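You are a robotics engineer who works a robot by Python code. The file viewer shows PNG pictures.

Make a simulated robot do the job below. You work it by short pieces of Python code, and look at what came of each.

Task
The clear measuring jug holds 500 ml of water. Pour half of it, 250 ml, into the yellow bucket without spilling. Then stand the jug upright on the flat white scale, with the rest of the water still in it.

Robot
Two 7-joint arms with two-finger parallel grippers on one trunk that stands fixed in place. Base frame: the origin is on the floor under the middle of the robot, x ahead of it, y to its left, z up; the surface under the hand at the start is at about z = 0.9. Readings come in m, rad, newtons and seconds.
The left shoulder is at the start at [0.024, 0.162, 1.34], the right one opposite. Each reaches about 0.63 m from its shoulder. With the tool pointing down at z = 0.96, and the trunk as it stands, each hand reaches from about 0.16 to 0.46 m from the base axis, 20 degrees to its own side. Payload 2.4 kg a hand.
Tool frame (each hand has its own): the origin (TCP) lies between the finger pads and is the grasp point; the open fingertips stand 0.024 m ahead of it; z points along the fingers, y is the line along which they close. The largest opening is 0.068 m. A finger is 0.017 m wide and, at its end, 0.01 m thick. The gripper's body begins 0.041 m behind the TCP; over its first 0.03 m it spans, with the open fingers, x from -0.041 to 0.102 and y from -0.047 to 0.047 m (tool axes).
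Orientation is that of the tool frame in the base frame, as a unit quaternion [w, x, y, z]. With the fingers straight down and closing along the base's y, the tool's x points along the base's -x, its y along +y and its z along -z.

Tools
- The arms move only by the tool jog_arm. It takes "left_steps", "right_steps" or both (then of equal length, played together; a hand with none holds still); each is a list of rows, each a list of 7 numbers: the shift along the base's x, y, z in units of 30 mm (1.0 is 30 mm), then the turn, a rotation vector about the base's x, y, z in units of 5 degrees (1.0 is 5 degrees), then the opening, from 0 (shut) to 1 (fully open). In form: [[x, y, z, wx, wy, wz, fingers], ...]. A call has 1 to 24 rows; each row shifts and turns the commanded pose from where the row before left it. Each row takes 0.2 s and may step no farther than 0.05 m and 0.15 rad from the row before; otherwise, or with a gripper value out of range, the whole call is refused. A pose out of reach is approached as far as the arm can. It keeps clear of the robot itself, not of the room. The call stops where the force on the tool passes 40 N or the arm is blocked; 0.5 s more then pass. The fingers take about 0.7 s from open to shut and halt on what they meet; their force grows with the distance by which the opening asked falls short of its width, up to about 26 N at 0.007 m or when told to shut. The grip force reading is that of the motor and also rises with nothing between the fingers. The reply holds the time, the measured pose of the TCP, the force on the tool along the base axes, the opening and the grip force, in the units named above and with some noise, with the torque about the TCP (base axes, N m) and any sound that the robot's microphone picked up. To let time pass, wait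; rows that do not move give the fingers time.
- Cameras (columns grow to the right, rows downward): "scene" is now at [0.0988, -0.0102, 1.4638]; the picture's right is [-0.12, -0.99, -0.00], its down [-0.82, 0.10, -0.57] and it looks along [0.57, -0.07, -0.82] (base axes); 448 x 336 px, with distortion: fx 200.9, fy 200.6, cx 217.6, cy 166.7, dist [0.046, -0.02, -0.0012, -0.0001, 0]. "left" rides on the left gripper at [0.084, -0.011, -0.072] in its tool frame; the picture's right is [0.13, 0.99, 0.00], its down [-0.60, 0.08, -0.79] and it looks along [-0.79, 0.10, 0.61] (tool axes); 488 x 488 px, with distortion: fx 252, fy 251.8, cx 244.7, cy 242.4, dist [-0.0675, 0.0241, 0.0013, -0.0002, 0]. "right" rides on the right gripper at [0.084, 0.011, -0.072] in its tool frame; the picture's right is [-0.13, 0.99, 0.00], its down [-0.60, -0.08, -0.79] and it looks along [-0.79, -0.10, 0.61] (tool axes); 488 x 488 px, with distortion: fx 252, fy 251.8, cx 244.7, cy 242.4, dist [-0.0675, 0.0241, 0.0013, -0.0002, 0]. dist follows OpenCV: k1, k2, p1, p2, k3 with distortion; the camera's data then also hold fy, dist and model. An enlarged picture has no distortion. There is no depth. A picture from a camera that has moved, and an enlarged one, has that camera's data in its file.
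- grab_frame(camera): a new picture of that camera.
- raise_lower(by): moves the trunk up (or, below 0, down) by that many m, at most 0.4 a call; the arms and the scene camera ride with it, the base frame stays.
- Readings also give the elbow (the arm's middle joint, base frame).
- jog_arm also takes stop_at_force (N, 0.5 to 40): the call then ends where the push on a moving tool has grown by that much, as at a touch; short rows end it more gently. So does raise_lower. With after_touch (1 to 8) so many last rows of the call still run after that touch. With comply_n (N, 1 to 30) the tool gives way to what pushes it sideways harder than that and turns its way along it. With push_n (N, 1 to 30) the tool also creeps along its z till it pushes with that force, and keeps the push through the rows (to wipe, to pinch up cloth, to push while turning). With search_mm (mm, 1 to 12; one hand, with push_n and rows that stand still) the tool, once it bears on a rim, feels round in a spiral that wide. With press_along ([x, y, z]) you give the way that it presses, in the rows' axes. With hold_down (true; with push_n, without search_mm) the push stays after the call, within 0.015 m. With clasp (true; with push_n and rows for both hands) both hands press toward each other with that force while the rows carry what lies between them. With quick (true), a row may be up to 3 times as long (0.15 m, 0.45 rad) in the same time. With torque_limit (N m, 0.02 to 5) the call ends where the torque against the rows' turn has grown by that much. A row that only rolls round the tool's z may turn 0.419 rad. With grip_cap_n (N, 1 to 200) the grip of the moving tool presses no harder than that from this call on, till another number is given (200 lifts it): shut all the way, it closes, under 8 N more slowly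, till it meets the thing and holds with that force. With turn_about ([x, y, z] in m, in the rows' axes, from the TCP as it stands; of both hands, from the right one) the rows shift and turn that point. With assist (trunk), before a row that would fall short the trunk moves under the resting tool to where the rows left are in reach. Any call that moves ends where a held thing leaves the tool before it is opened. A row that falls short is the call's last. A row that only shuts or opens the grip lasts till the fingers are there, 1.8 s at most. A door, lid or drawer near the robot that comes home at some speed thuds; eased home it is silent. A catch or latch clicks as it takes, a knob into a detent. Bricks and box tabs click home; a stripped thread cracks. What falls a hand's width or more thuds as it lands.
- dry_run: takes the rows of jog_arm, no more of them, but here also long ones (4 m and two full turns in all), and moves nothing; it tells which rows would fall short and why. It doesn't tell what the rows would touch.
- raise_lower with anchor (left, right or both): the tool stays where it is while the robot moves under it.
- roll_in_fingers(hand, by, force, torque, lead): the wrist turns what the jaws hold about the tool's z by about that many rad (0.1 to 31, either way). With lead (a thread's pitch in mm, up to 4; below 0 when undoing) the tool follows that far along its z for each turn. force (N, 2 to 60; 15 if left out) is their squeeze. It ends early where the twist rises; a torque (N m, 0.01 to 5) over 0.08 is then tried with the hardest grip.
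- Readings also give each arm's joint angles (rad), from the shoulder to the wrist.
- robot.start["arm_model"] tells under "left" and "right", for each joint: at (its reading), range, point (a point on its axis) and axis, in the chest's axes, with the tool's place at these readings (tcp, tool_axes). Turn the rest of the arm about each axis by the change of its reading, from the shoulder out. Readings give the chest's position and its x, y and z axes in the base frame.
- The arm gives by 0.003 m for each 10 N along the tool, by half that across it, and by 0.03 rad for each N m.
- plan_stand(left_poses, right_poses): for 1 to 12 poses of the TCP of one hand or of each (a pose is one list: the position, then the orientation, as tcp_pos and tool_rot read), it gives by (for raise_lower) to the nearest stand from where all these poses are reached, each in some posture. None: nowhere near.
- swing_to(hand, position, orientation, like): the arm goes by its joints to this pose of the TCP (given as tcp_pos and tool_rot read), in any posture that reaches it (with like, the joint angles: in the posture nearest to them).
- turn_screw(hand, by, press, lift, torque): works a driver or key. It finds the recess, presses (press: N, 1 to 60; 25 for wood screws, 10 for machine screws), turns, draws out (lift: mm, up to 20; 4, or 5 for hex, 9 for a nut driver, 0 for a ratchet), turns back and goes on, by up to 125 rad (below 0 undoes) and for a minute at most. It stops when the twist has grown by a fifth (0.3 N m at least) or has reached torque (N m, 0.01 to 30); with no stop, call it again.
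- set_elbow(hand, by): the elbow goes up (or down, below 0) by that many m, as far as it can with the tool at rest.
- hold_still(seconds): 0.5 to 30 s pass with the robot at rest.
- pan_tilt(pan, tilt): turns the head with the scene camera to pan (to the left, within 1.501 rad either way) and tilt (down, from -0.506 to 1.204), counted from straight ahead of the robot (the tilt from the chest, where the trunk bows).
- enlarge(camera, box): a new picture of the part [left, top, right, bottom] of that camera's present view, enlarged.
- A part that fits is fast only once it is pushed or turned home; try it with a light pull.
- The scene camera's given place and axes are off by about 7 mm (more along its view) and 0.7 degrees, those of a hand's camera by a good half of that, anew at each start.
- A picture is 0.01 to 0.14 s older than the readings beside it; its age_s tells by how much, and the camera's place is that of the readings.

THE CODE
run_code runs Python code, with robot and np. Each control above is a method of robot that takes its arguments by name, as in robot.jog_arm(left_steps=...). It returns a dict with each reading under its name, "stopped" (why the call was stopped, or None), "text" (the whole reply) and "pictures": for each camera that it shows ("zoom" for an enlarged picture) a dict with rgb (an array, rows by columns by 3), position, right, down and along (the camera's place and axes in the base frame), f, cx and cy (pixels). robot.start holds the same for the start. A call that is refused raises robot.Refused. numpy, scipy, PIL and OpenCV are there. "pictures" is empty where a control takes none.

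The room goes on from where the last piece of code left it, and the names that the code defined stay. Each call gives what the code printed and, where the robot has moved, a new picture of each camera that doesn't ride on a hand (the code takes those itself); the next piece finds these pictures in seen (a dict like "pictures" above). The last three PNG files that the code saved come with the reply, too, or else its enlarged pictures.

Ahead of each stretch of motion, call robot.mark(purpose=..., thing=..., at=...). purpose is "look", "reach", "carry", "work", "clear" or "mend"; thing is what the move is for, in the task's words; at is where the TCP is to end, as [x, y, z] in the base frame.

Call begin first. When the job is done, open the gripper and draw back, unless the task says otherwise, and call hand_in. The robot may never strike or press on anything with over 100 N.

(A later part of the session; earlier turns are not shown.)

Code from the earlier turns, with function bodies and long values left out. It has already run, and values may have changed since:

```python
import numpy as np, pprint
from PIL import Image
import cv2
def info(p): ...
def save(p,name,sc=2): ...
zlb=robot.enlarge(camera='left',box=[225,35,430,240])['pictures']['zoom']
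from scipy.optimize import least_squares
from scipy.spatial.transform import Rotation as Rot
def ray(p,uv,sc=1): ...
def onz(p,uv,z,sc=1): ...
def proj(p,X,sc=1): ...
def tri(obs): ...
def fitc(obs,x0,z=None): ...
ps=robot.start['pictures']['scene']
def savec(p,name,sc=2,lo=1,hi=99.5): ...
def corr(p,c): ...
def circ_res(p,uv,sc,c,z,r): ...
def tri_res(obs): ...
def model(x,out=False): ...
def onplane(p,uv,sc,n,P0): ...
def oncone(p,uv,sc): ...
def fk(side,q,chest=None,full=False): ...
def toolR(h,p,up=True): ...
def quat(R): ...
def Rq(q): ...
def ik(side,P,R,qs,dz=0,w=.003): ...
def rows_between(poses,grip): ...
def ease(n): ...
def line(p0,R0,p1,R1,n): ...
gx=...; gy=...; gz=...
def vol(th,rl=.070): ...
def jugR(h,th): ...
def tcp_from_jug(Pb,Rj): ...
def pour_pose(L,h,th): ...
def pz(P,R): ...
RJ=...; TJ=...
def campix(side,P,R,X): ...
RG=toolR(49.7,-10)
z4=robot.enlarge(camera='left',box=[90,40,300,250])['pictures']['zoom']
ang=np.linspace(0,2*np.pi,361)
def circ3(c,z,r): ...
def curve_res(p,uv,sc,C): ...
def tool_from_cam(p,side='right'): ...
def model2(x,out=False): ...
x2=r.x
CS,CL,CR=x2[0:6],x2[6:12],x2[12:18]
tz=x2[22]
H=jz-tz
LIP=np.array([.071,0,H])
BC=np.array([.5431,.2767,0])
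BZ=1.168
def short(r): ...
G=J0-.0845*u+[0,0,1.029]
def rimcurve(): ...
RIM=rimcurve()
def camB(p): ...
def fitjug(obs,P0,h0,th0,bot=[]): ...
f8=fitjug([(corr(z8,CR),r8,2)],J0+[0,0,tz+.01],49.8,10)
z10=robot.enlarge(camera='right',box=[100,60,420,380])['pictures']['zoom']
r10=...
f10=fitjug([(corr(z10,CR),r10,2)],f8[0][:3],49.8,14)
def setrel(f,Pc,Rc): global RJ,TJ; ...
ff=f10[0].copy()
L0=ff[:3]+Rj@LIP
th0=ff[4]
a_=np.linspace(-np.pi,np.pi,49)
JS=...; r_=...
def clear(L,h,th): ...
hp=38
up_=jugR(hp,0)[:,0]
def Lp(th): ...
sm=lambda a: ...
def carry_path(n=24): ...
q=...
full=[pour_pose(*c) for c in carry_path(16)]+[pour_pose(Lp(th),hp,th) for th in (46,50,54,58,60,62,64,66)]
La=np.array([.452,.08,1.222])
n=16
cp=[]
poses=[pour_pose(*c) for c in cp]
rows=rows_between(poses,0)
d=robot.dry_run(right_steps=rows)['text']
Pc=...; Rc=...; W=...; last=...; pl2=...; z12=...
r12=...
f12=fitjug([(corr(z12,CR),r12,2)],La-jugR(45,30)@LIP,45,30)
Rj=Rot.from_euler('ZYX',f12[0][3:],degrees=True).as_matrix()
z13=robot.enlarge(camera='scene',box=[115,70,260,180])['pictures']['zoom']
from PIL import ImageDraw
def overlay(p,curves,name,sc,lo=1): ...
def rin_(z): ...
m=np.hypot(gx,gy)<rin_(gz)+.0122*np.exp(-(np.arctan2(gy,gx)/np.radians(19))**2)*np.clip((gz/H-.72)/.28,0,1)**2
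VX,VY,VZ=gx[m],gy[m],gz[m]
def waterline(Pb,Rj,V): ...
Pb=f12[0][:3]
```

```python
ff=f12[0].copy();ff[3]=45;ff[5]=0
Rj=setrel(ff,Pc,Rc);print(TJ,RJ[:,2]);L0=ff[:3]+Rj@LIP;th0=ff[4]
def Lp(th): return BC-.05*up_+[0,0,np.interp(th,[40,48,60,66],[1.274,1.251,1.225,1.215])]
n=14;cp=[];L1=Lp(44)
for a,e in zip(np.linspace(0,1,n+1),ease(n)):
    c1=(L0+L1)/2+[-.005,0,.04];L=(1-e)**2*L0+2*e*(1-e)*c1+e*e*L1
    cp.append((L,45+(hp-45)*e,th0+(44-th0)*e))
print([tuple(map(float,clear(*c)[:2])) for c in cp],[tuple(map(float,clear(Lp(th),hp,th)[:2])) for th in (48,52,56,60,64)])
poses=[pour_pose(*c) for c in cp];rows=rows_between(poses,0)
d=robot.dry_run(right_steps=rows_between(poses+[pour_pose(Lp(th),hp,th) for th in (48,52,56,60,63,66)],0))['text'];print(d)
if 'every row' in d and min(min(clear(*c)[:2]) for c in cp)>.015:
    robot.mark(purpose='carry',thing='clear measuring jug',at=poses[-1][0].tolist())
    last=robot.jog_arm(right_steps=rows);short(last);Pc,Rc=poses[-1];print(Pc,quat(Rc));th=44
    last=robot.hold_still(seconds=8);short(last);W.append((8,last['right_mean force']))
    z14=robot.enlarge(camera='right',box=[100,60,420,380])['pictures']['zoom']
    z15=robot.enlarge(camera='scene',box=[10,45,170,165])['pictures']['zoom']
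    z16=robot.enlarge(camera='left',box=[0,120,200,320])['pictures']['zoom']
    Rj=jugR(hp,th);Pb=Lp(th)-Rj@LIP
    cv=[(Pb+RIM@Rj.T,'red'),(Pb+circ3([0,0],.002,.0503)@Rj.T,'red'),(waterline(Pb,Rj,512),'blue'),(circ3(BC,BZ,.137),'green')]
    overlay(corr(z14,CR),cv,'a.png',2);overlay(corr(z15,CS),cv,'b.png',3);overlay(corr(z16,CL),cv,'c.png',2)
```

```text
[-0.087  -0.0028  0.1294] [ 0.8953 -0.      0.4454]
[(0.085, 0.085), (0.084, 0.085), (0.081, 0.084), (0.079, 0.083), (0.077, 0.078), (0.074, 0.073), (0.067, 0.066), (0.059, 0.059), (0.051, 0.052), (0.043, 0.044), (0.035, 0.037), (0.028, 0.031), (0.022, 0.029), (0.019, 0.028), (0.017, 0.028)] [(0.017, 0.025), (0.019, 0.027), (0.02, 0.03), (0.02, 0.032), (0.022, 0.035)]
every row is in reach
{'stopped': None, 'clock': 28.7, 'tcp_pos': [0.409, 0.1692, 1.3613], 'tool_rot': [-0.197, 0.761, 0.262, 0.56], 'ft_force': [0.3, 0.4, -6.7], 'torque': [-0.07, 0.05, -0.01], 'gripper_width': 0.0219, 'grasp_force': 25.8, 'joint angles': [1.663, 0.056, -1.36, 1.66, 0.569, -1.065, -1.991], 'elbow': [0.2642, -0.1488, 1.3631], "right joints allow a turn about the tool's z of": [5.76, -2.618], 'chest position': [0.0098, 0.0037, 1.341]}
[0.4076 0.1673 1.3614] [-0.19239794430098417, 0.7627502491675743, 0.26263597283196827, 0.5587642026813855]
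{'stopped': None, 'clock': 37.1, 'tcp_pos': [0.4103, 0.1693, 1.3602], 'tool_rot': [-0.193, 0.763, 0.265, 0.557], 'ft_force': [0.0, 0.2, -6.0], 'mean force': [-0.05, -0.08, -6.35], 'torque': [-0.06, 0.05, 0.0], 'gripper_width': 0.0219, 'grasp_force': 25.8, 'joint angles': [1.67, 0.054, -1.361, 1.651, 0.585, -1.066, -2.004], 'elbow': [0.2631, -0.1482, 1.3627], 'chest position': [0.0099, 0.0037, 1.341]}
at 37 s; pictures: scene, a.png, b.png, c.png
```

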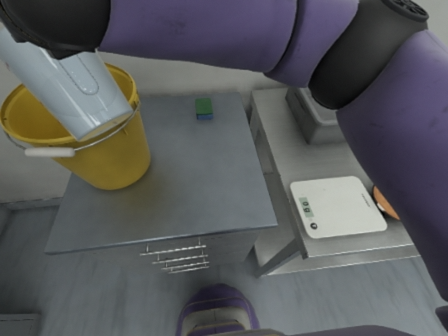

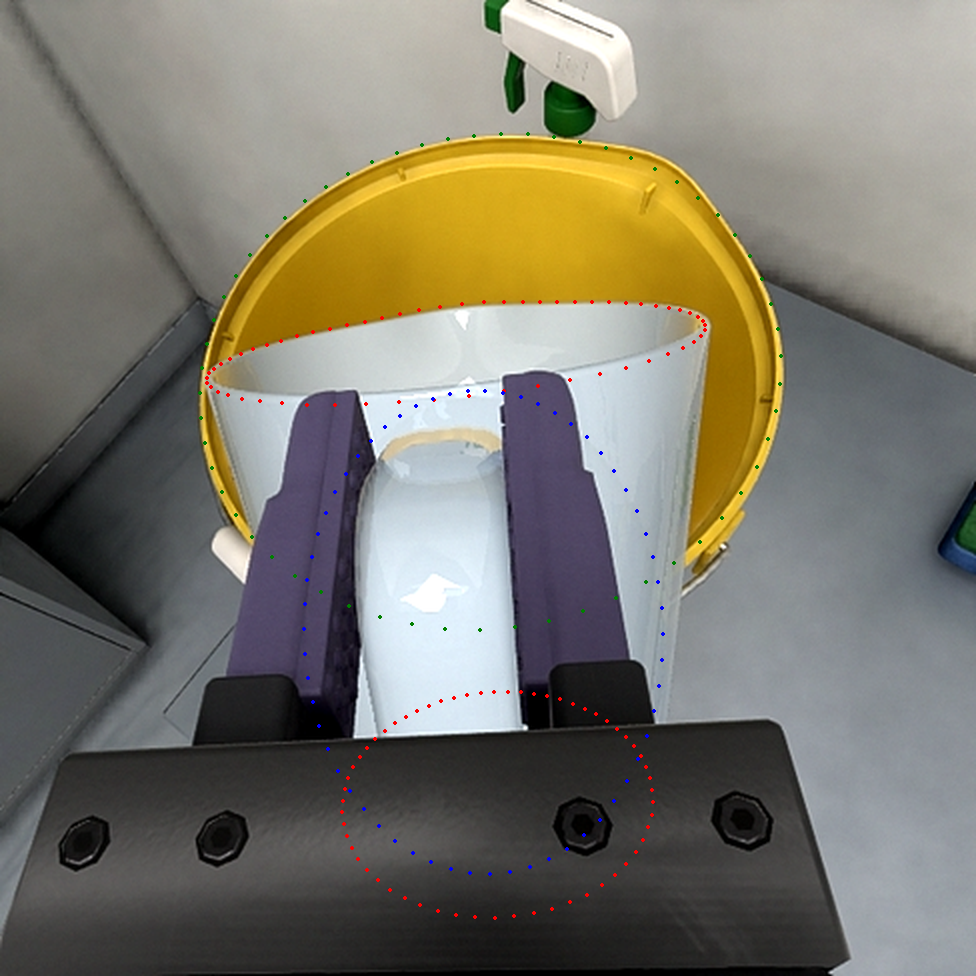

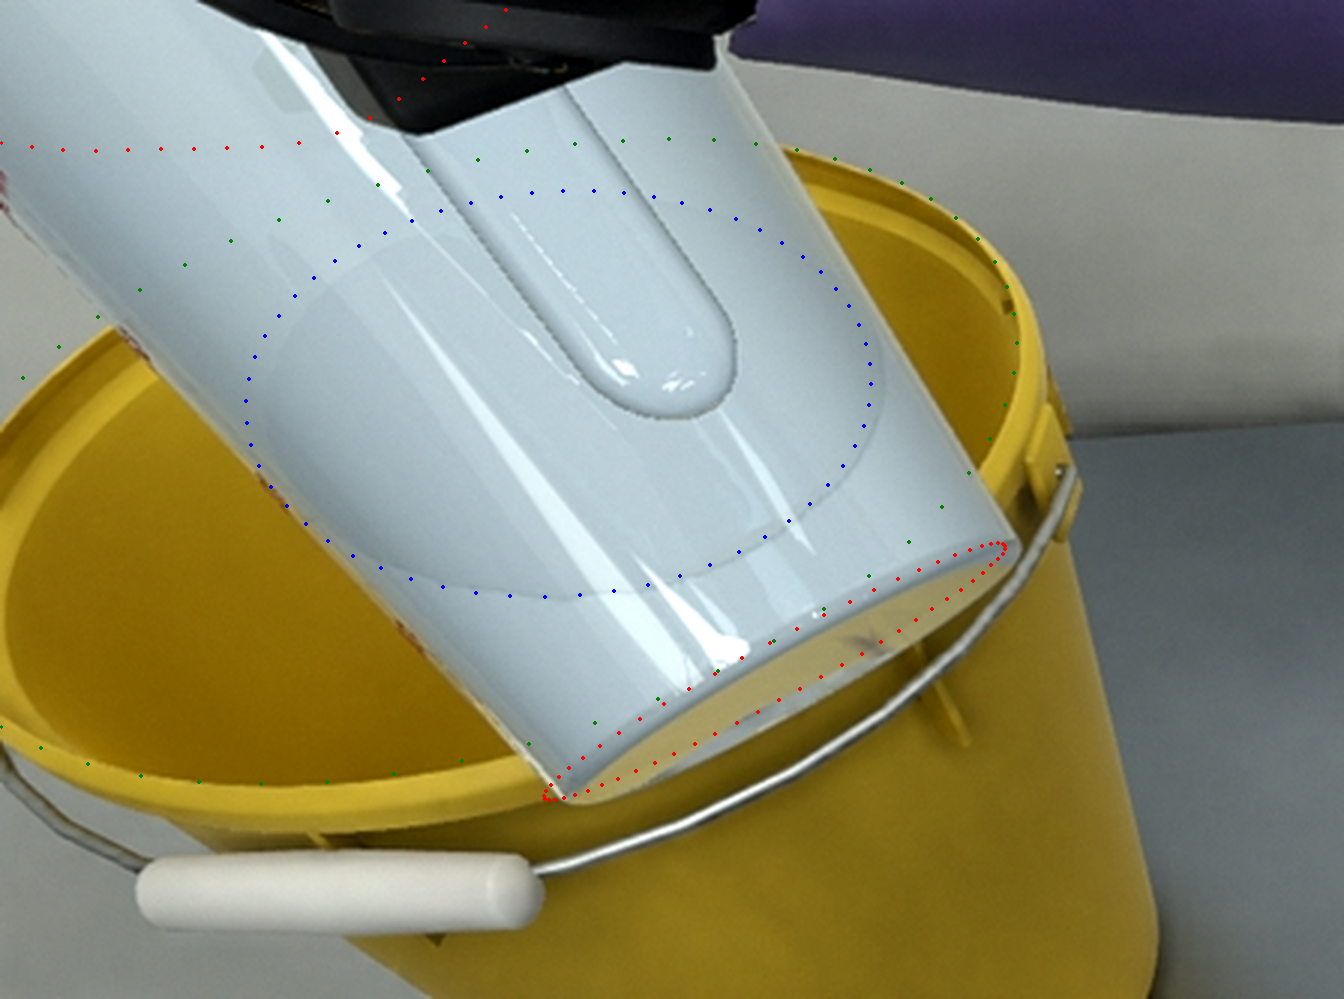

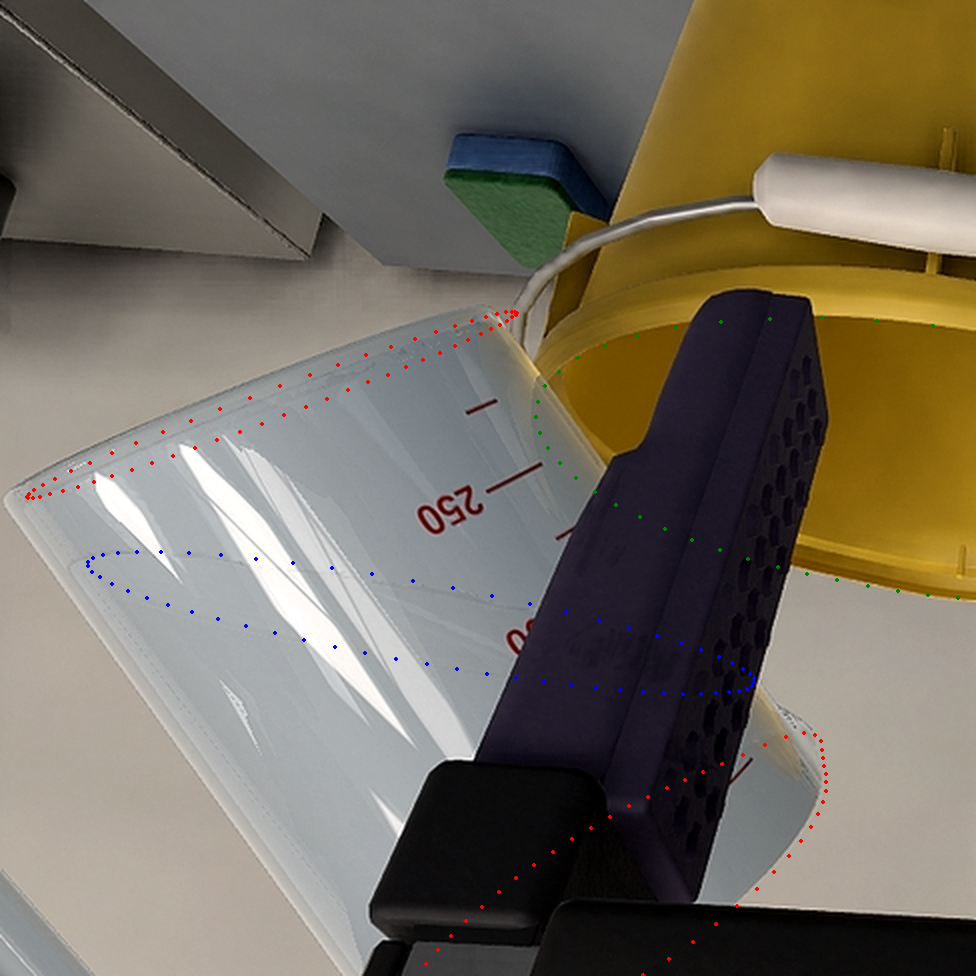

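```python
def tilt_to(ths):
    global th,Pc,Rc,last
    poses=[pour_pose(Lp(a),hp,a) for a in [th,*ths]]
    robot.mark(purpose='work',thing='water into the yellow bucket',at=poses[-1][0].tolist())
    last=robot.jog_arm(right_steps=rows_between(poses,0));short(last);Pc,Rc=poses[-1];th=ths[-1]
def views():
    return (robot.enlarge(camera='right',box=[100,60,420,380])['pictures']['zoom'],robot.enlarge(camera='scene',box=[10,45,170,165])['pictures']['zoom'],robot.enlarge(camera='left',box=[0,120,200,320])['pictures']['zoom'])
tilt_to([44.3,*np.linspace(45,56.2,20),56.5])
va=robot.enlarge(camera='left',box=[0,120,200,320])['pictures']['zoom'];vb=robot.enlarge(camera='right',box=[100,60,420,380])['pictures']['zoom']
Image.fromarray(np.hstack([va['rgb'][::-1,::-1],vb['rgb']])).resize((1464,732),Image.LANCZOS).save('a.png')
for s_ in (2,4):
    last=robot.hold_still(seconds=s_);short(last)
v1=views()
def show(v,V):
    Rj=jugR(hp,th);Pb=Lp(th)-Rj@LIP
    cv=[(Pb+RIM@Rj.T,'red'),(Pb+circ3([0,0],.002,.0503)@Rj.T,'red'),(waterline(Pb,Rj,V),'blue')]
    overlay(corr(v[1],CS),cv,'b.png',3,lo=40);overlay(corr(v[2],CL),cv,'c.png',2)
show(v1,vol(th));print(vol(th))
```

```text
{'stopped': None, 'clock': 42.4, 'tcp_pos': [0.4286, 0.1831, 1.3541], 'tool_rot': [-0.163, 0.818, 0.281, 0.475], 'ft_force': [-0.4, 0.4, -4.9], 'torque': [0.04, -0.06, 0.03], 'gripper_width': 0.0219, 'grasp_force': 26.0, 'joint angles': [1.744, -0.072, -1.346, 1.351, 0.894, -1.073, -2.238], 'elbow': [0.2562, -0.1189, 1.381], "right joints allow a turn about the tool's z of": [5.76, -0.873], 'chest position': [0.0098, 0.0039, 1.341]}
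{'stopped': None, 'clock': 46.8, 'tcp_pos': [0.4287, 0.1836, 1.3543], 'tool_rot': [-0.163, 0.817, 0.282, 0.475], 'ft_force': [-0.3, 0.3, -5.1], 'mean force': [-0.24, 0.01, -5.31], 'torque': [0.08, -0.05, 0.0], 'gripper_width': 0.0219, 'grasp_force': 26.6, 'joint angles': [1.745, -0.075, -1.344, 1.347, 0.895, -1.073, -2.239], 'elbow': [0.2606, -0.1206, 1.381], 'chest position': [0.0098, 0.0039, 1.341]}
{'stopped': None, 'clock': 51.2, 'tcp_pos': [0.4282, 0.1825, 1.3543], 'tool_rot': [-0.163, 0.817, 0.282, 0.475], 'ft_force': [0.5, 0.7, -5.0], 'mean force': [0.02, 0.01, -5.09], 'torque': [0.03, -0.07, 0.01], 'gripper_width': 0.0219, 'grasp_force': 26.2, 'joint angles': [1.745, -0.075, -1.344, 1.347, 0.895, -1.073, -2.239], 'elbow': [0.2606, -0.1206, 1.381], 'chest position': [0.0097, 0.0039, 1.341]}
327.74
at 54 s; pictures: scene, a.png, b.png, c.png
```

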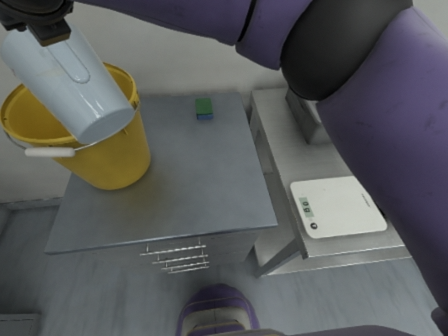

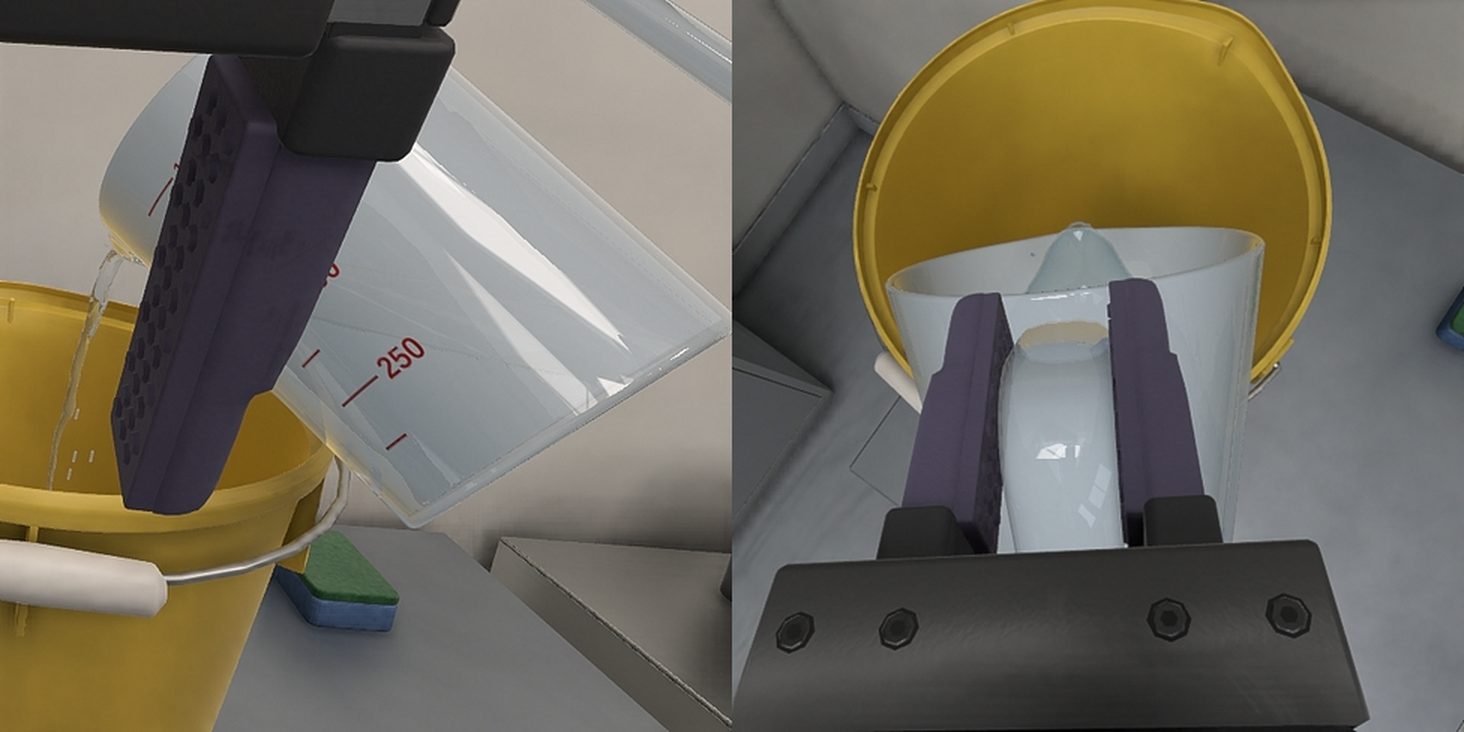

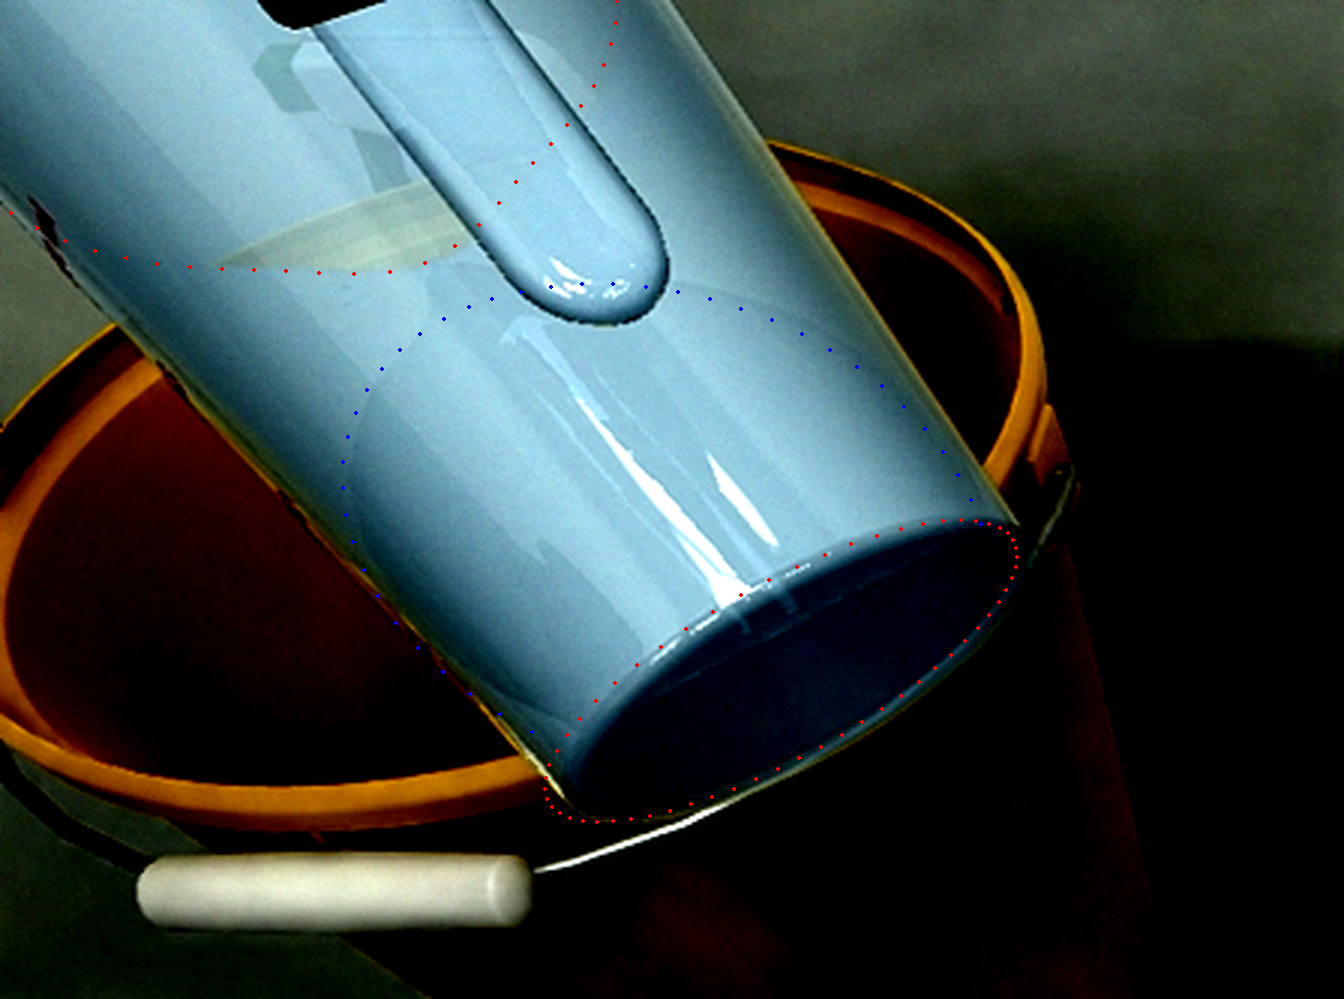

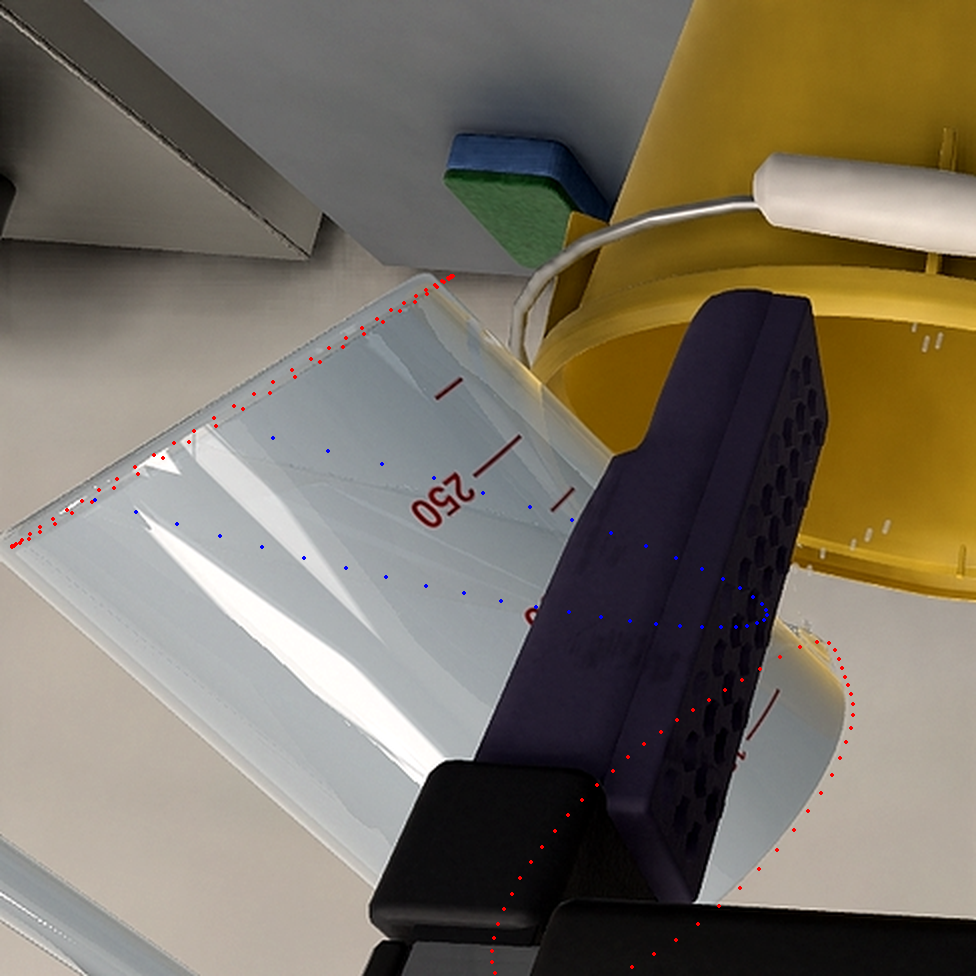

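```python
tilt_to([56.8,*np.linspace(57.4,61.0,7),61.3])
for s_ in (3,8):
    last=robot.hold_still(seconds=s_);short(last)
v2=views();print(vol(th))
def enh(p,name,sc=2,g=8):
    a=cv2.cvtColor(p['rgb'],cv2.COLOR_RGB2GRAY).astype(np.float32)
    b=np.clip(128+g*(cv2.GaussianBlur(a,(0,0),.8)-cv2.GaussianBlur(a,(0,0),5)),0,255).astype(np.uint8)
    im=Image.fromarray(b);im.resize((im.width*sc,im.height*sc),Image.LANCZOS).save(name)
enh(z16,'a.png',2,16);enh(v1[2],'b.png',2,16);enh(v2[2],'c.png',2,16)
```

```text
{'stopped': None, 'clock': 56.0, 'tcp_pos': [0.4363, 0.1886, 1.3536], 'tool_rot': [-0.152, 0.836, 0.289, 0.44], 'ft_force': [-0.7, -0.2, -4.8], 'torque': [0.09, -0.09, 0.02], 'gripper_width': 0.0219, 'grasp_force': 26.3, 'joint angles': [1.772, -0.148, -1.325, 1.178, 1.016, -1.091, -2.372], 'elbow': [0.2556, -0.1023, 1.3874], "right joints allow a turn about the tool's z of": [5.76, -0.698], 'chest position': [0.0097, 0.0041, 1.341]}
{'stopped': None, 'clock': 59.5, 'tcp_pos': [0.4366, 0.1889, 1.3532], 'tool_rot': [-0.15, 0.836, 0.289, 0.441], 'ft_force': [-0.5, 0.4, -4.3], 'mean force': [-0.1, 0.07, -4.44], 'torque': [0.06, -0.06, 0.01], 'gripper_width': 0.0219, 'grasp_force': 25.8, 'joint angles': [1.77, -0.15, -1.326, 1.175, 1.012, -1.089, -2.37], 'elbow': [0.2516, -0.1018, 1.3872], 'chest position': [0.0096, 0.004, 1.341]}
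{'stopped': None, 'clock': 67.9, 'tcp_pos': [0.4366, 0.1889, 1.3532], 'tool_rot': [-0.15, 0.836, 0.289, 0.441], 'ft_force': [-0.2, -0.7, -3.6], 'mean force': [0.06, -0.04, -4.09], 'torque': [0.02, -0.06, 0.0], 'gripper_width': 0.0219, 'grasp_force': 25.9, 'joint angles': [1.77, -0.15, -1.325, 1.175, 1.014, -1.089, -2.372], 'elbow': [0.2516, -0.1018, 1.3872], 'chest position': [0.0096, 0.0039, 1.341]}
225.678
at 70 s; pictures: scene, a.png, b.png, c.png
```

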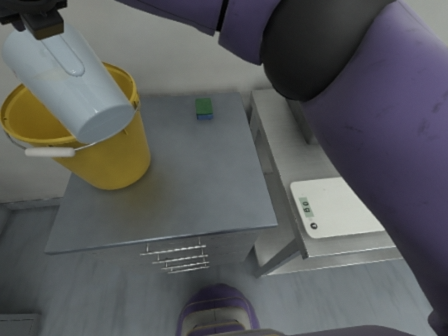

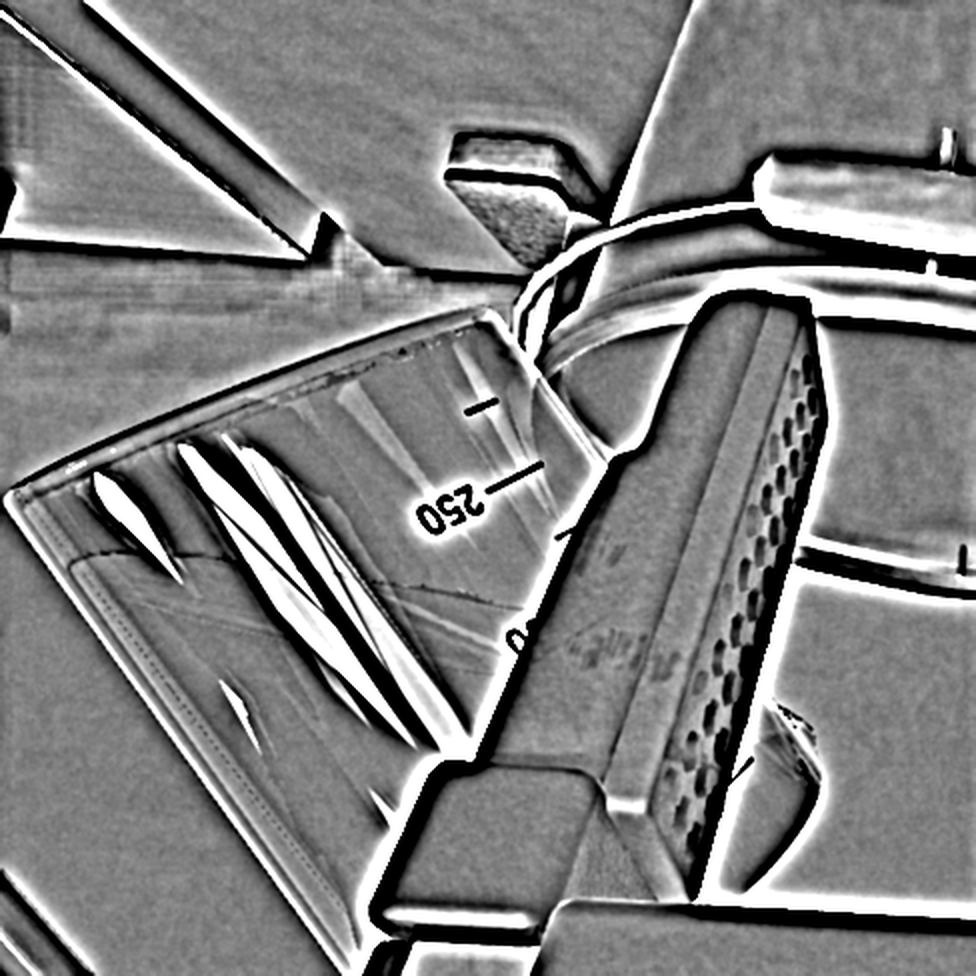

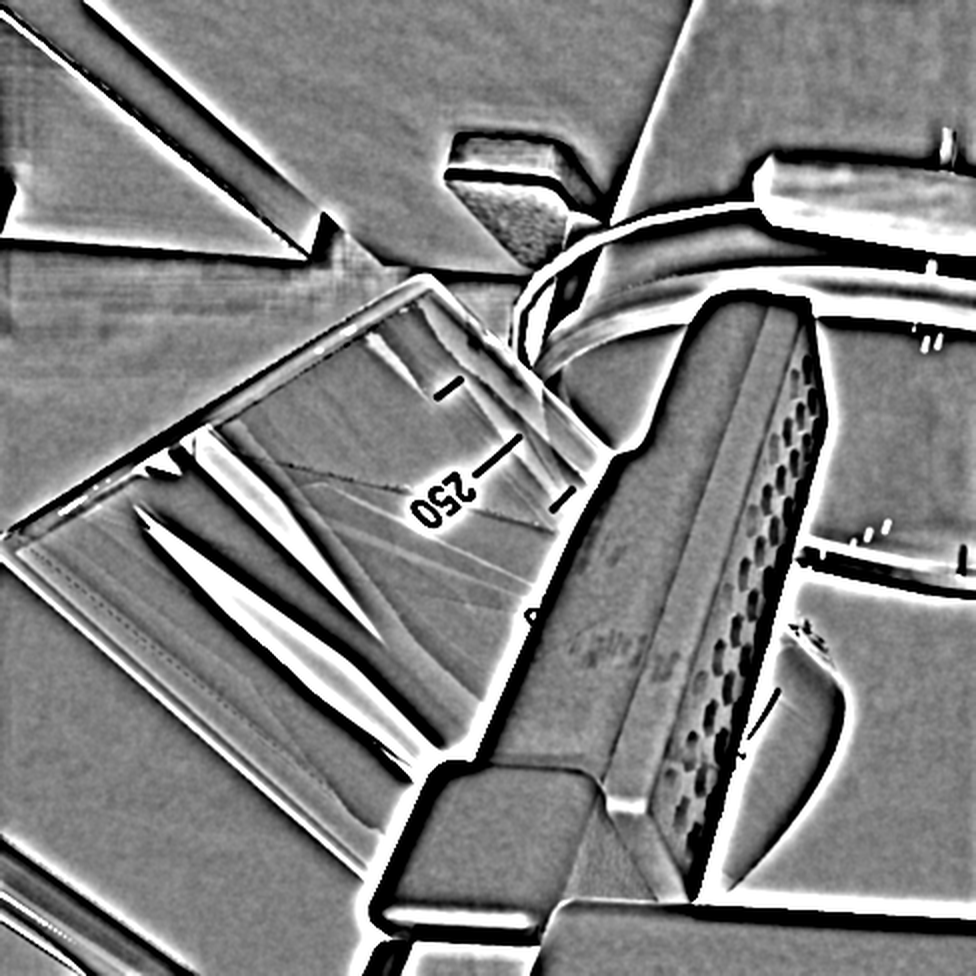

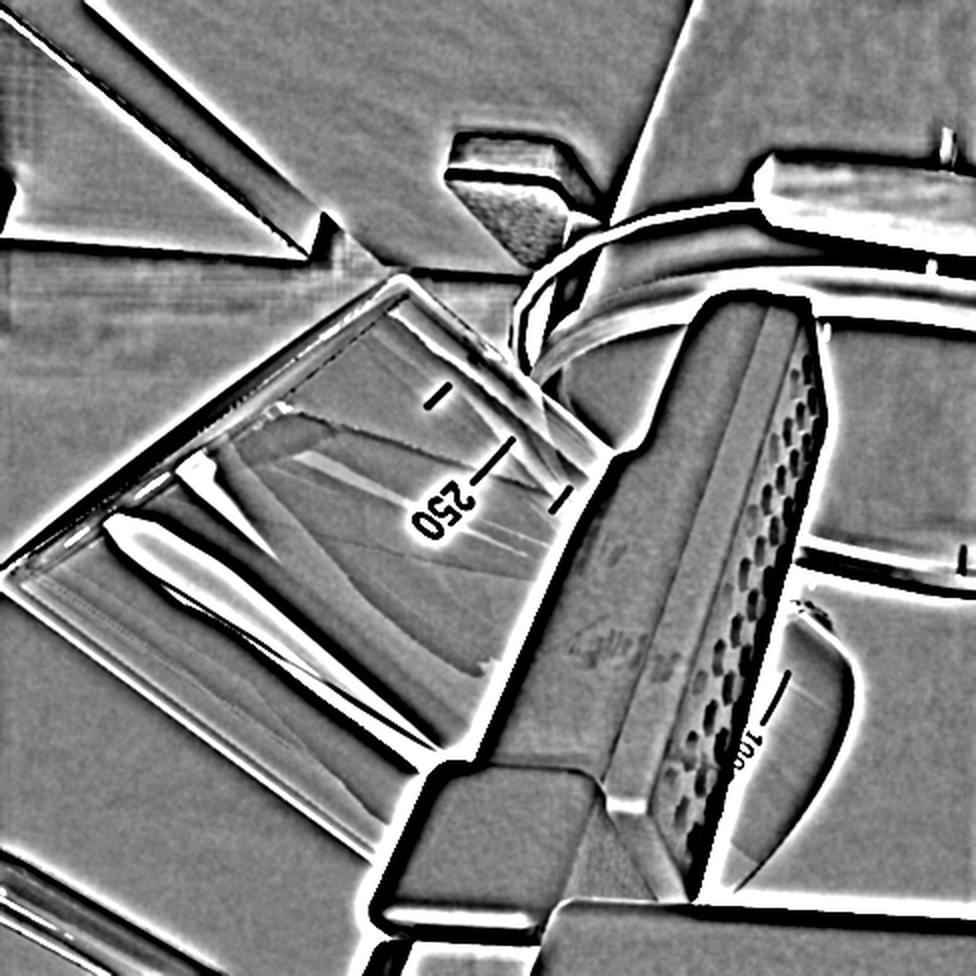

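```python
D=[dict(p=z16,th=44,mk={(0,0):(467,413),(0,1):(497,401),(1,2):(487,492),(1,3):(543,464),(2,0):(556,539),(3,3):(753,758)},wl=[(110,553),(200,556),(380,582),(440,592),(500,603)],sil=[(10,505),(180,745),(330,955),(530,358),(600,452)],bot=[(100,445),(250,378),(400,322)]),
dict(p=v1[2],th=56.5,mk={(0,0):(436,399),(0,1):(463,378),(1,2):(474,476),(1,3):(521,436),(2,0):(552,511),(2,1):(575,488),(3,2):(748,740),(3,3):(780,690)},wl=[(280,464),(340,478),(400,491),(500,515),(545,526)],sil=[(5,565),(180,720),(360,880),(470,313),(600,437)],bot=[(100,468),(250,373),(380,294)]),
dict(p=v2[2],th=61.3,mk={(0,0):(425,408),(0,1):(451,383),(1,2):(471,484),(1,3):(515,438),(2,0):(550,513),(2,1):(571,487),(3,2):(763,726),(3,3):(789,671)},wl=[(300,413),(340,427),(400,446),(450,461),(520,481)],sil=[(5,595),(180,725),(370,865),(450,310),(600,437)],bot=[(100,487),(250,372),(370,288)])]
rout=lambda z:.0503+(.0592-.0503)*z/H
def jpose(d,x,i):
    Rj=jugR(hp,d['th']);Pb=d.get('L',Lp(d['th']))-Rj@LIP
    return Pb+x[10:13]+x[13+4*i:16+4*i],Rot.from_euler('ZYX',[hp+x[7],d['th']+x[8]+x[16+4*i],x[9]],degrees=True).as_matrix()
def fres(x):
    res=[[x[7]/.7,x[8]/.7,x[9]/.7,(x[4]-90)/3],x[10:13]/.005]
    for i,d in enumerate(D):
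        Pb,Rj=jpose(d,x,i);p=corr(d['p'],CL);res+= [x[13+4*i:16+4*i]/.0015,[x[16+4*i]/.3]]
        an=np.radians([x[4]+x[5],x[4]-x[5],x[4]+x[6],x[4]-x[6]])
        for (k,j),uv in d['mk'].items():
            z_=x[k];res.append((proj(p,Pb+Rj@[rout(z_)*np.cos(an[j]),rout(z_)*np.sin(an[j]),z_],2)[0]-uv)/1.5)
        o=Rj.T@(p['position']-Pb);V=ray(p,d['sil'],2)@Rj;S_=o+np.linspace(.2,.5,600)[:,None,None]*V[None]
        res.append((np.hypot(S_[...,0],S_[...,1])-rout(S_[...,2])).min(0)/.001)
        res.append(curve_res(p,d['bot'],2,(Pb+circ3([0,0],.0005,.0495)@Rj.T)[30:200])/4)
    return np.concatenate(res)
def levels():
    r=least_squares(fres,np.r_[.02,.036,.051,.118,90,5,9,np.zeros(6+4*len(D))],x_scale=np.r_[[.001]*4,[1]*6,[.001]*3,[.001,.001,.001,1]*len(D)]);x=r.x;print(r.cost,len(r.fun),x[:13])
    vm=[(VZ<z_).sum()*1e-3 for z_ in x[:4]]
    cone=lambda z:np.pi*(z-.003)/3*(rin_(.003)**2+rin_(.003)*rin_(z)+rin_(z)**2)*1e6
    vm=[cone(z_) for z_ in x[:4]];A=np.polyfit(vm,[125,250,375,1000],1);print('marks',np.round(vm,1),A)
    zf=.003-A[1]/A[0]*1e-6/(np.pi*.0486**2);print('floor',zf)
    for i,d in enumerate(D):
        Pb,Rj=jpose(d,x,i);p=corr(d['p'],CL);o=Rj.T@(p['position']-Pb);V=ray(p,d['wl'],2)@Rj;S_=o+np.linspace(.2,.5,6000)[:,None,None]*V[None]
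        k=np.argmax(np.hypot(S_[...,0],S_[...,1])<rin_(S_[...,2]),0);hs=S_[k,np.arange(len(k))]@Rj[2]
        v=((Rj[2,0]*VX+Rj[2,1]*VY+Rj[2,2]*VZ<hs.mean())*np.clip((VZ-zf)/.001+.5,0,1)).sum()*1e-3*A[0]
        print(d['th'],hs.round(4),'head',round(hs.mean()-Rj[2]@LIP,4),'V',round(v,1))
levels()
```

```text
153.3721459544748 87 [ 0.0221  0.038   0.0536  0.1237 75.6653  4.7805  9.7848 -0.3778  0.0023 -0.138  -0.0021 -0.0037  0.0001]
marks [ 145.1  271.4  399.5 1037.2] [  0.9803 -16.6849]
floor 0.005293697764361276
44 [0.0479 0.0477 0.0482 0.0481 0.0479] head -0.0058 V 500.7
56.5 [0.0259 0.026  0.0257 0.025  0.0245] head 0.0045 V 358.3
61.3 [0.0114 0.0119 0.0121 0.012  0.0113] head 0.004 V 250.5
at 70 s; pictures: none, as the robot has not moved
```

```python
_f=fres
def fres(x):
    r=_f(x);r[3]=(x[4]-76)/20;return r
tilt_to(list(61.3+(44-61.3)*ease(8)[1:]))
last=robot.hold_still(seconds=6);short(last)
levels()
v3=views();enh(v3[2],'a.png',2,16);save(v3[0],'b.png',2)
SC=np.array([.308,-.375,.9225])
for hs_ in (-30,-15,0,15):
    P,R=tcp_from_jug(SC,jugR(hs_,0));q,e,el=ik('right',P,R,np.array([-.3,.5,0,1.,0,1.4,-1.8]))
    print(hs_,P,q.round(2),round(e,4),el.round(2),robot.plan_stand(right_poses=[pz(P,R)])['text'])
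```

```text
{'stopped': None, 'clock': 72.8, 'tcp_pos': [0.4081, 0.1685, 1.3601], 'tool_rot': [-0.191, 0.765, 0.262, 0.557], 'ft_force': [-0.3, 0.0, -5.0], 'torque': [0.01, 0.01, 0.03], 'gripper_width': 0.0219, 'grasp_force': 26.2, 'joint angles': [1.674, 0.054, -1.368, 1.656, 0.579, -1.073, -1.988], 'elbow': [0.2662, -0.1518, 1.3675], "right joints allow a turn about the tool's z of": [5.76, -2.618], 'chest position': [0.0094, 0.0035, 1.341]}
{'stopped': None, 'clock': 78.8, 'tcp_pos': [0.4082, 0.1684, 1.3601], 'tool_rot': [-0.192, 0.764, 0.262, 0.557], 'ft_force': [0.1, 0.0, -4.2], 'mean force': [-0.05, -0.02, -4.01], 'torque': [-0.01, 0.04, -0.02], 'gripper_width': 0.0219, 'grasp_force': 26.2, 'joint angles': [1.674, 0.054, -1.368, 1.656, 0.579, -1.073, -1.988], 'elbow': [0.2662, -0.1518, 1.3675], 'chest position': [0.0094, 0.0035, 1.341]}
141.4900835407051 87 [ 0.0222  0.0382  0.0538  0.1241 75.0783  4.8294  9.884  -0.0638 -0.0628  0.0111 -0.0014 -0.0042 -0.    ]
marks [ 145.5  272.4  400.9 1040.8] [  0.9769 -16.6562]
floor 0.005297792925863942
44 [0.0479 0.0477 0.0482 0.0481 0.0479] head -0.0059 V 498.3
56.5 [0.0258 0.0259 0.0255 0.0249 0.0243] head 0.0042 V 353.5
61.3 [0.0112 0.0117 0.0119 0.0118 0.011 ] head 0.0035 V 246.0
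-30 [ 0.2312 -0.3339  1.0519] [-0.32 -0.15  0.64  1.42 -0.09  0.98 -2.96] 0.0001 [-0.03 -0.14  1.11] by: -0.1
-15 [ 0.2232 -0.3552  1.0519] [-0.4   0.1   0.56  1.3  -0.07  1.09 -2.74] 0.0001 [-0.05 -0.2   1.11] by: -0.1
0 [ 0.221  -0.3778  1.0519] [-0.38  0.37  0.44  1.05 -0.03  1.31 -2.57] 0.0001 [-0.04 -0.26  1.13] by: -0.1
15 [ 0.2247 -0.4002  1.0519] [-0.12  0.62  0.18  0.5  -0.01  1.71 -2.41] 0.0003 [ 0.02 -0.31  1.15] by: -0.2
at 79 s; pictures: scene, a.png, b.png
```

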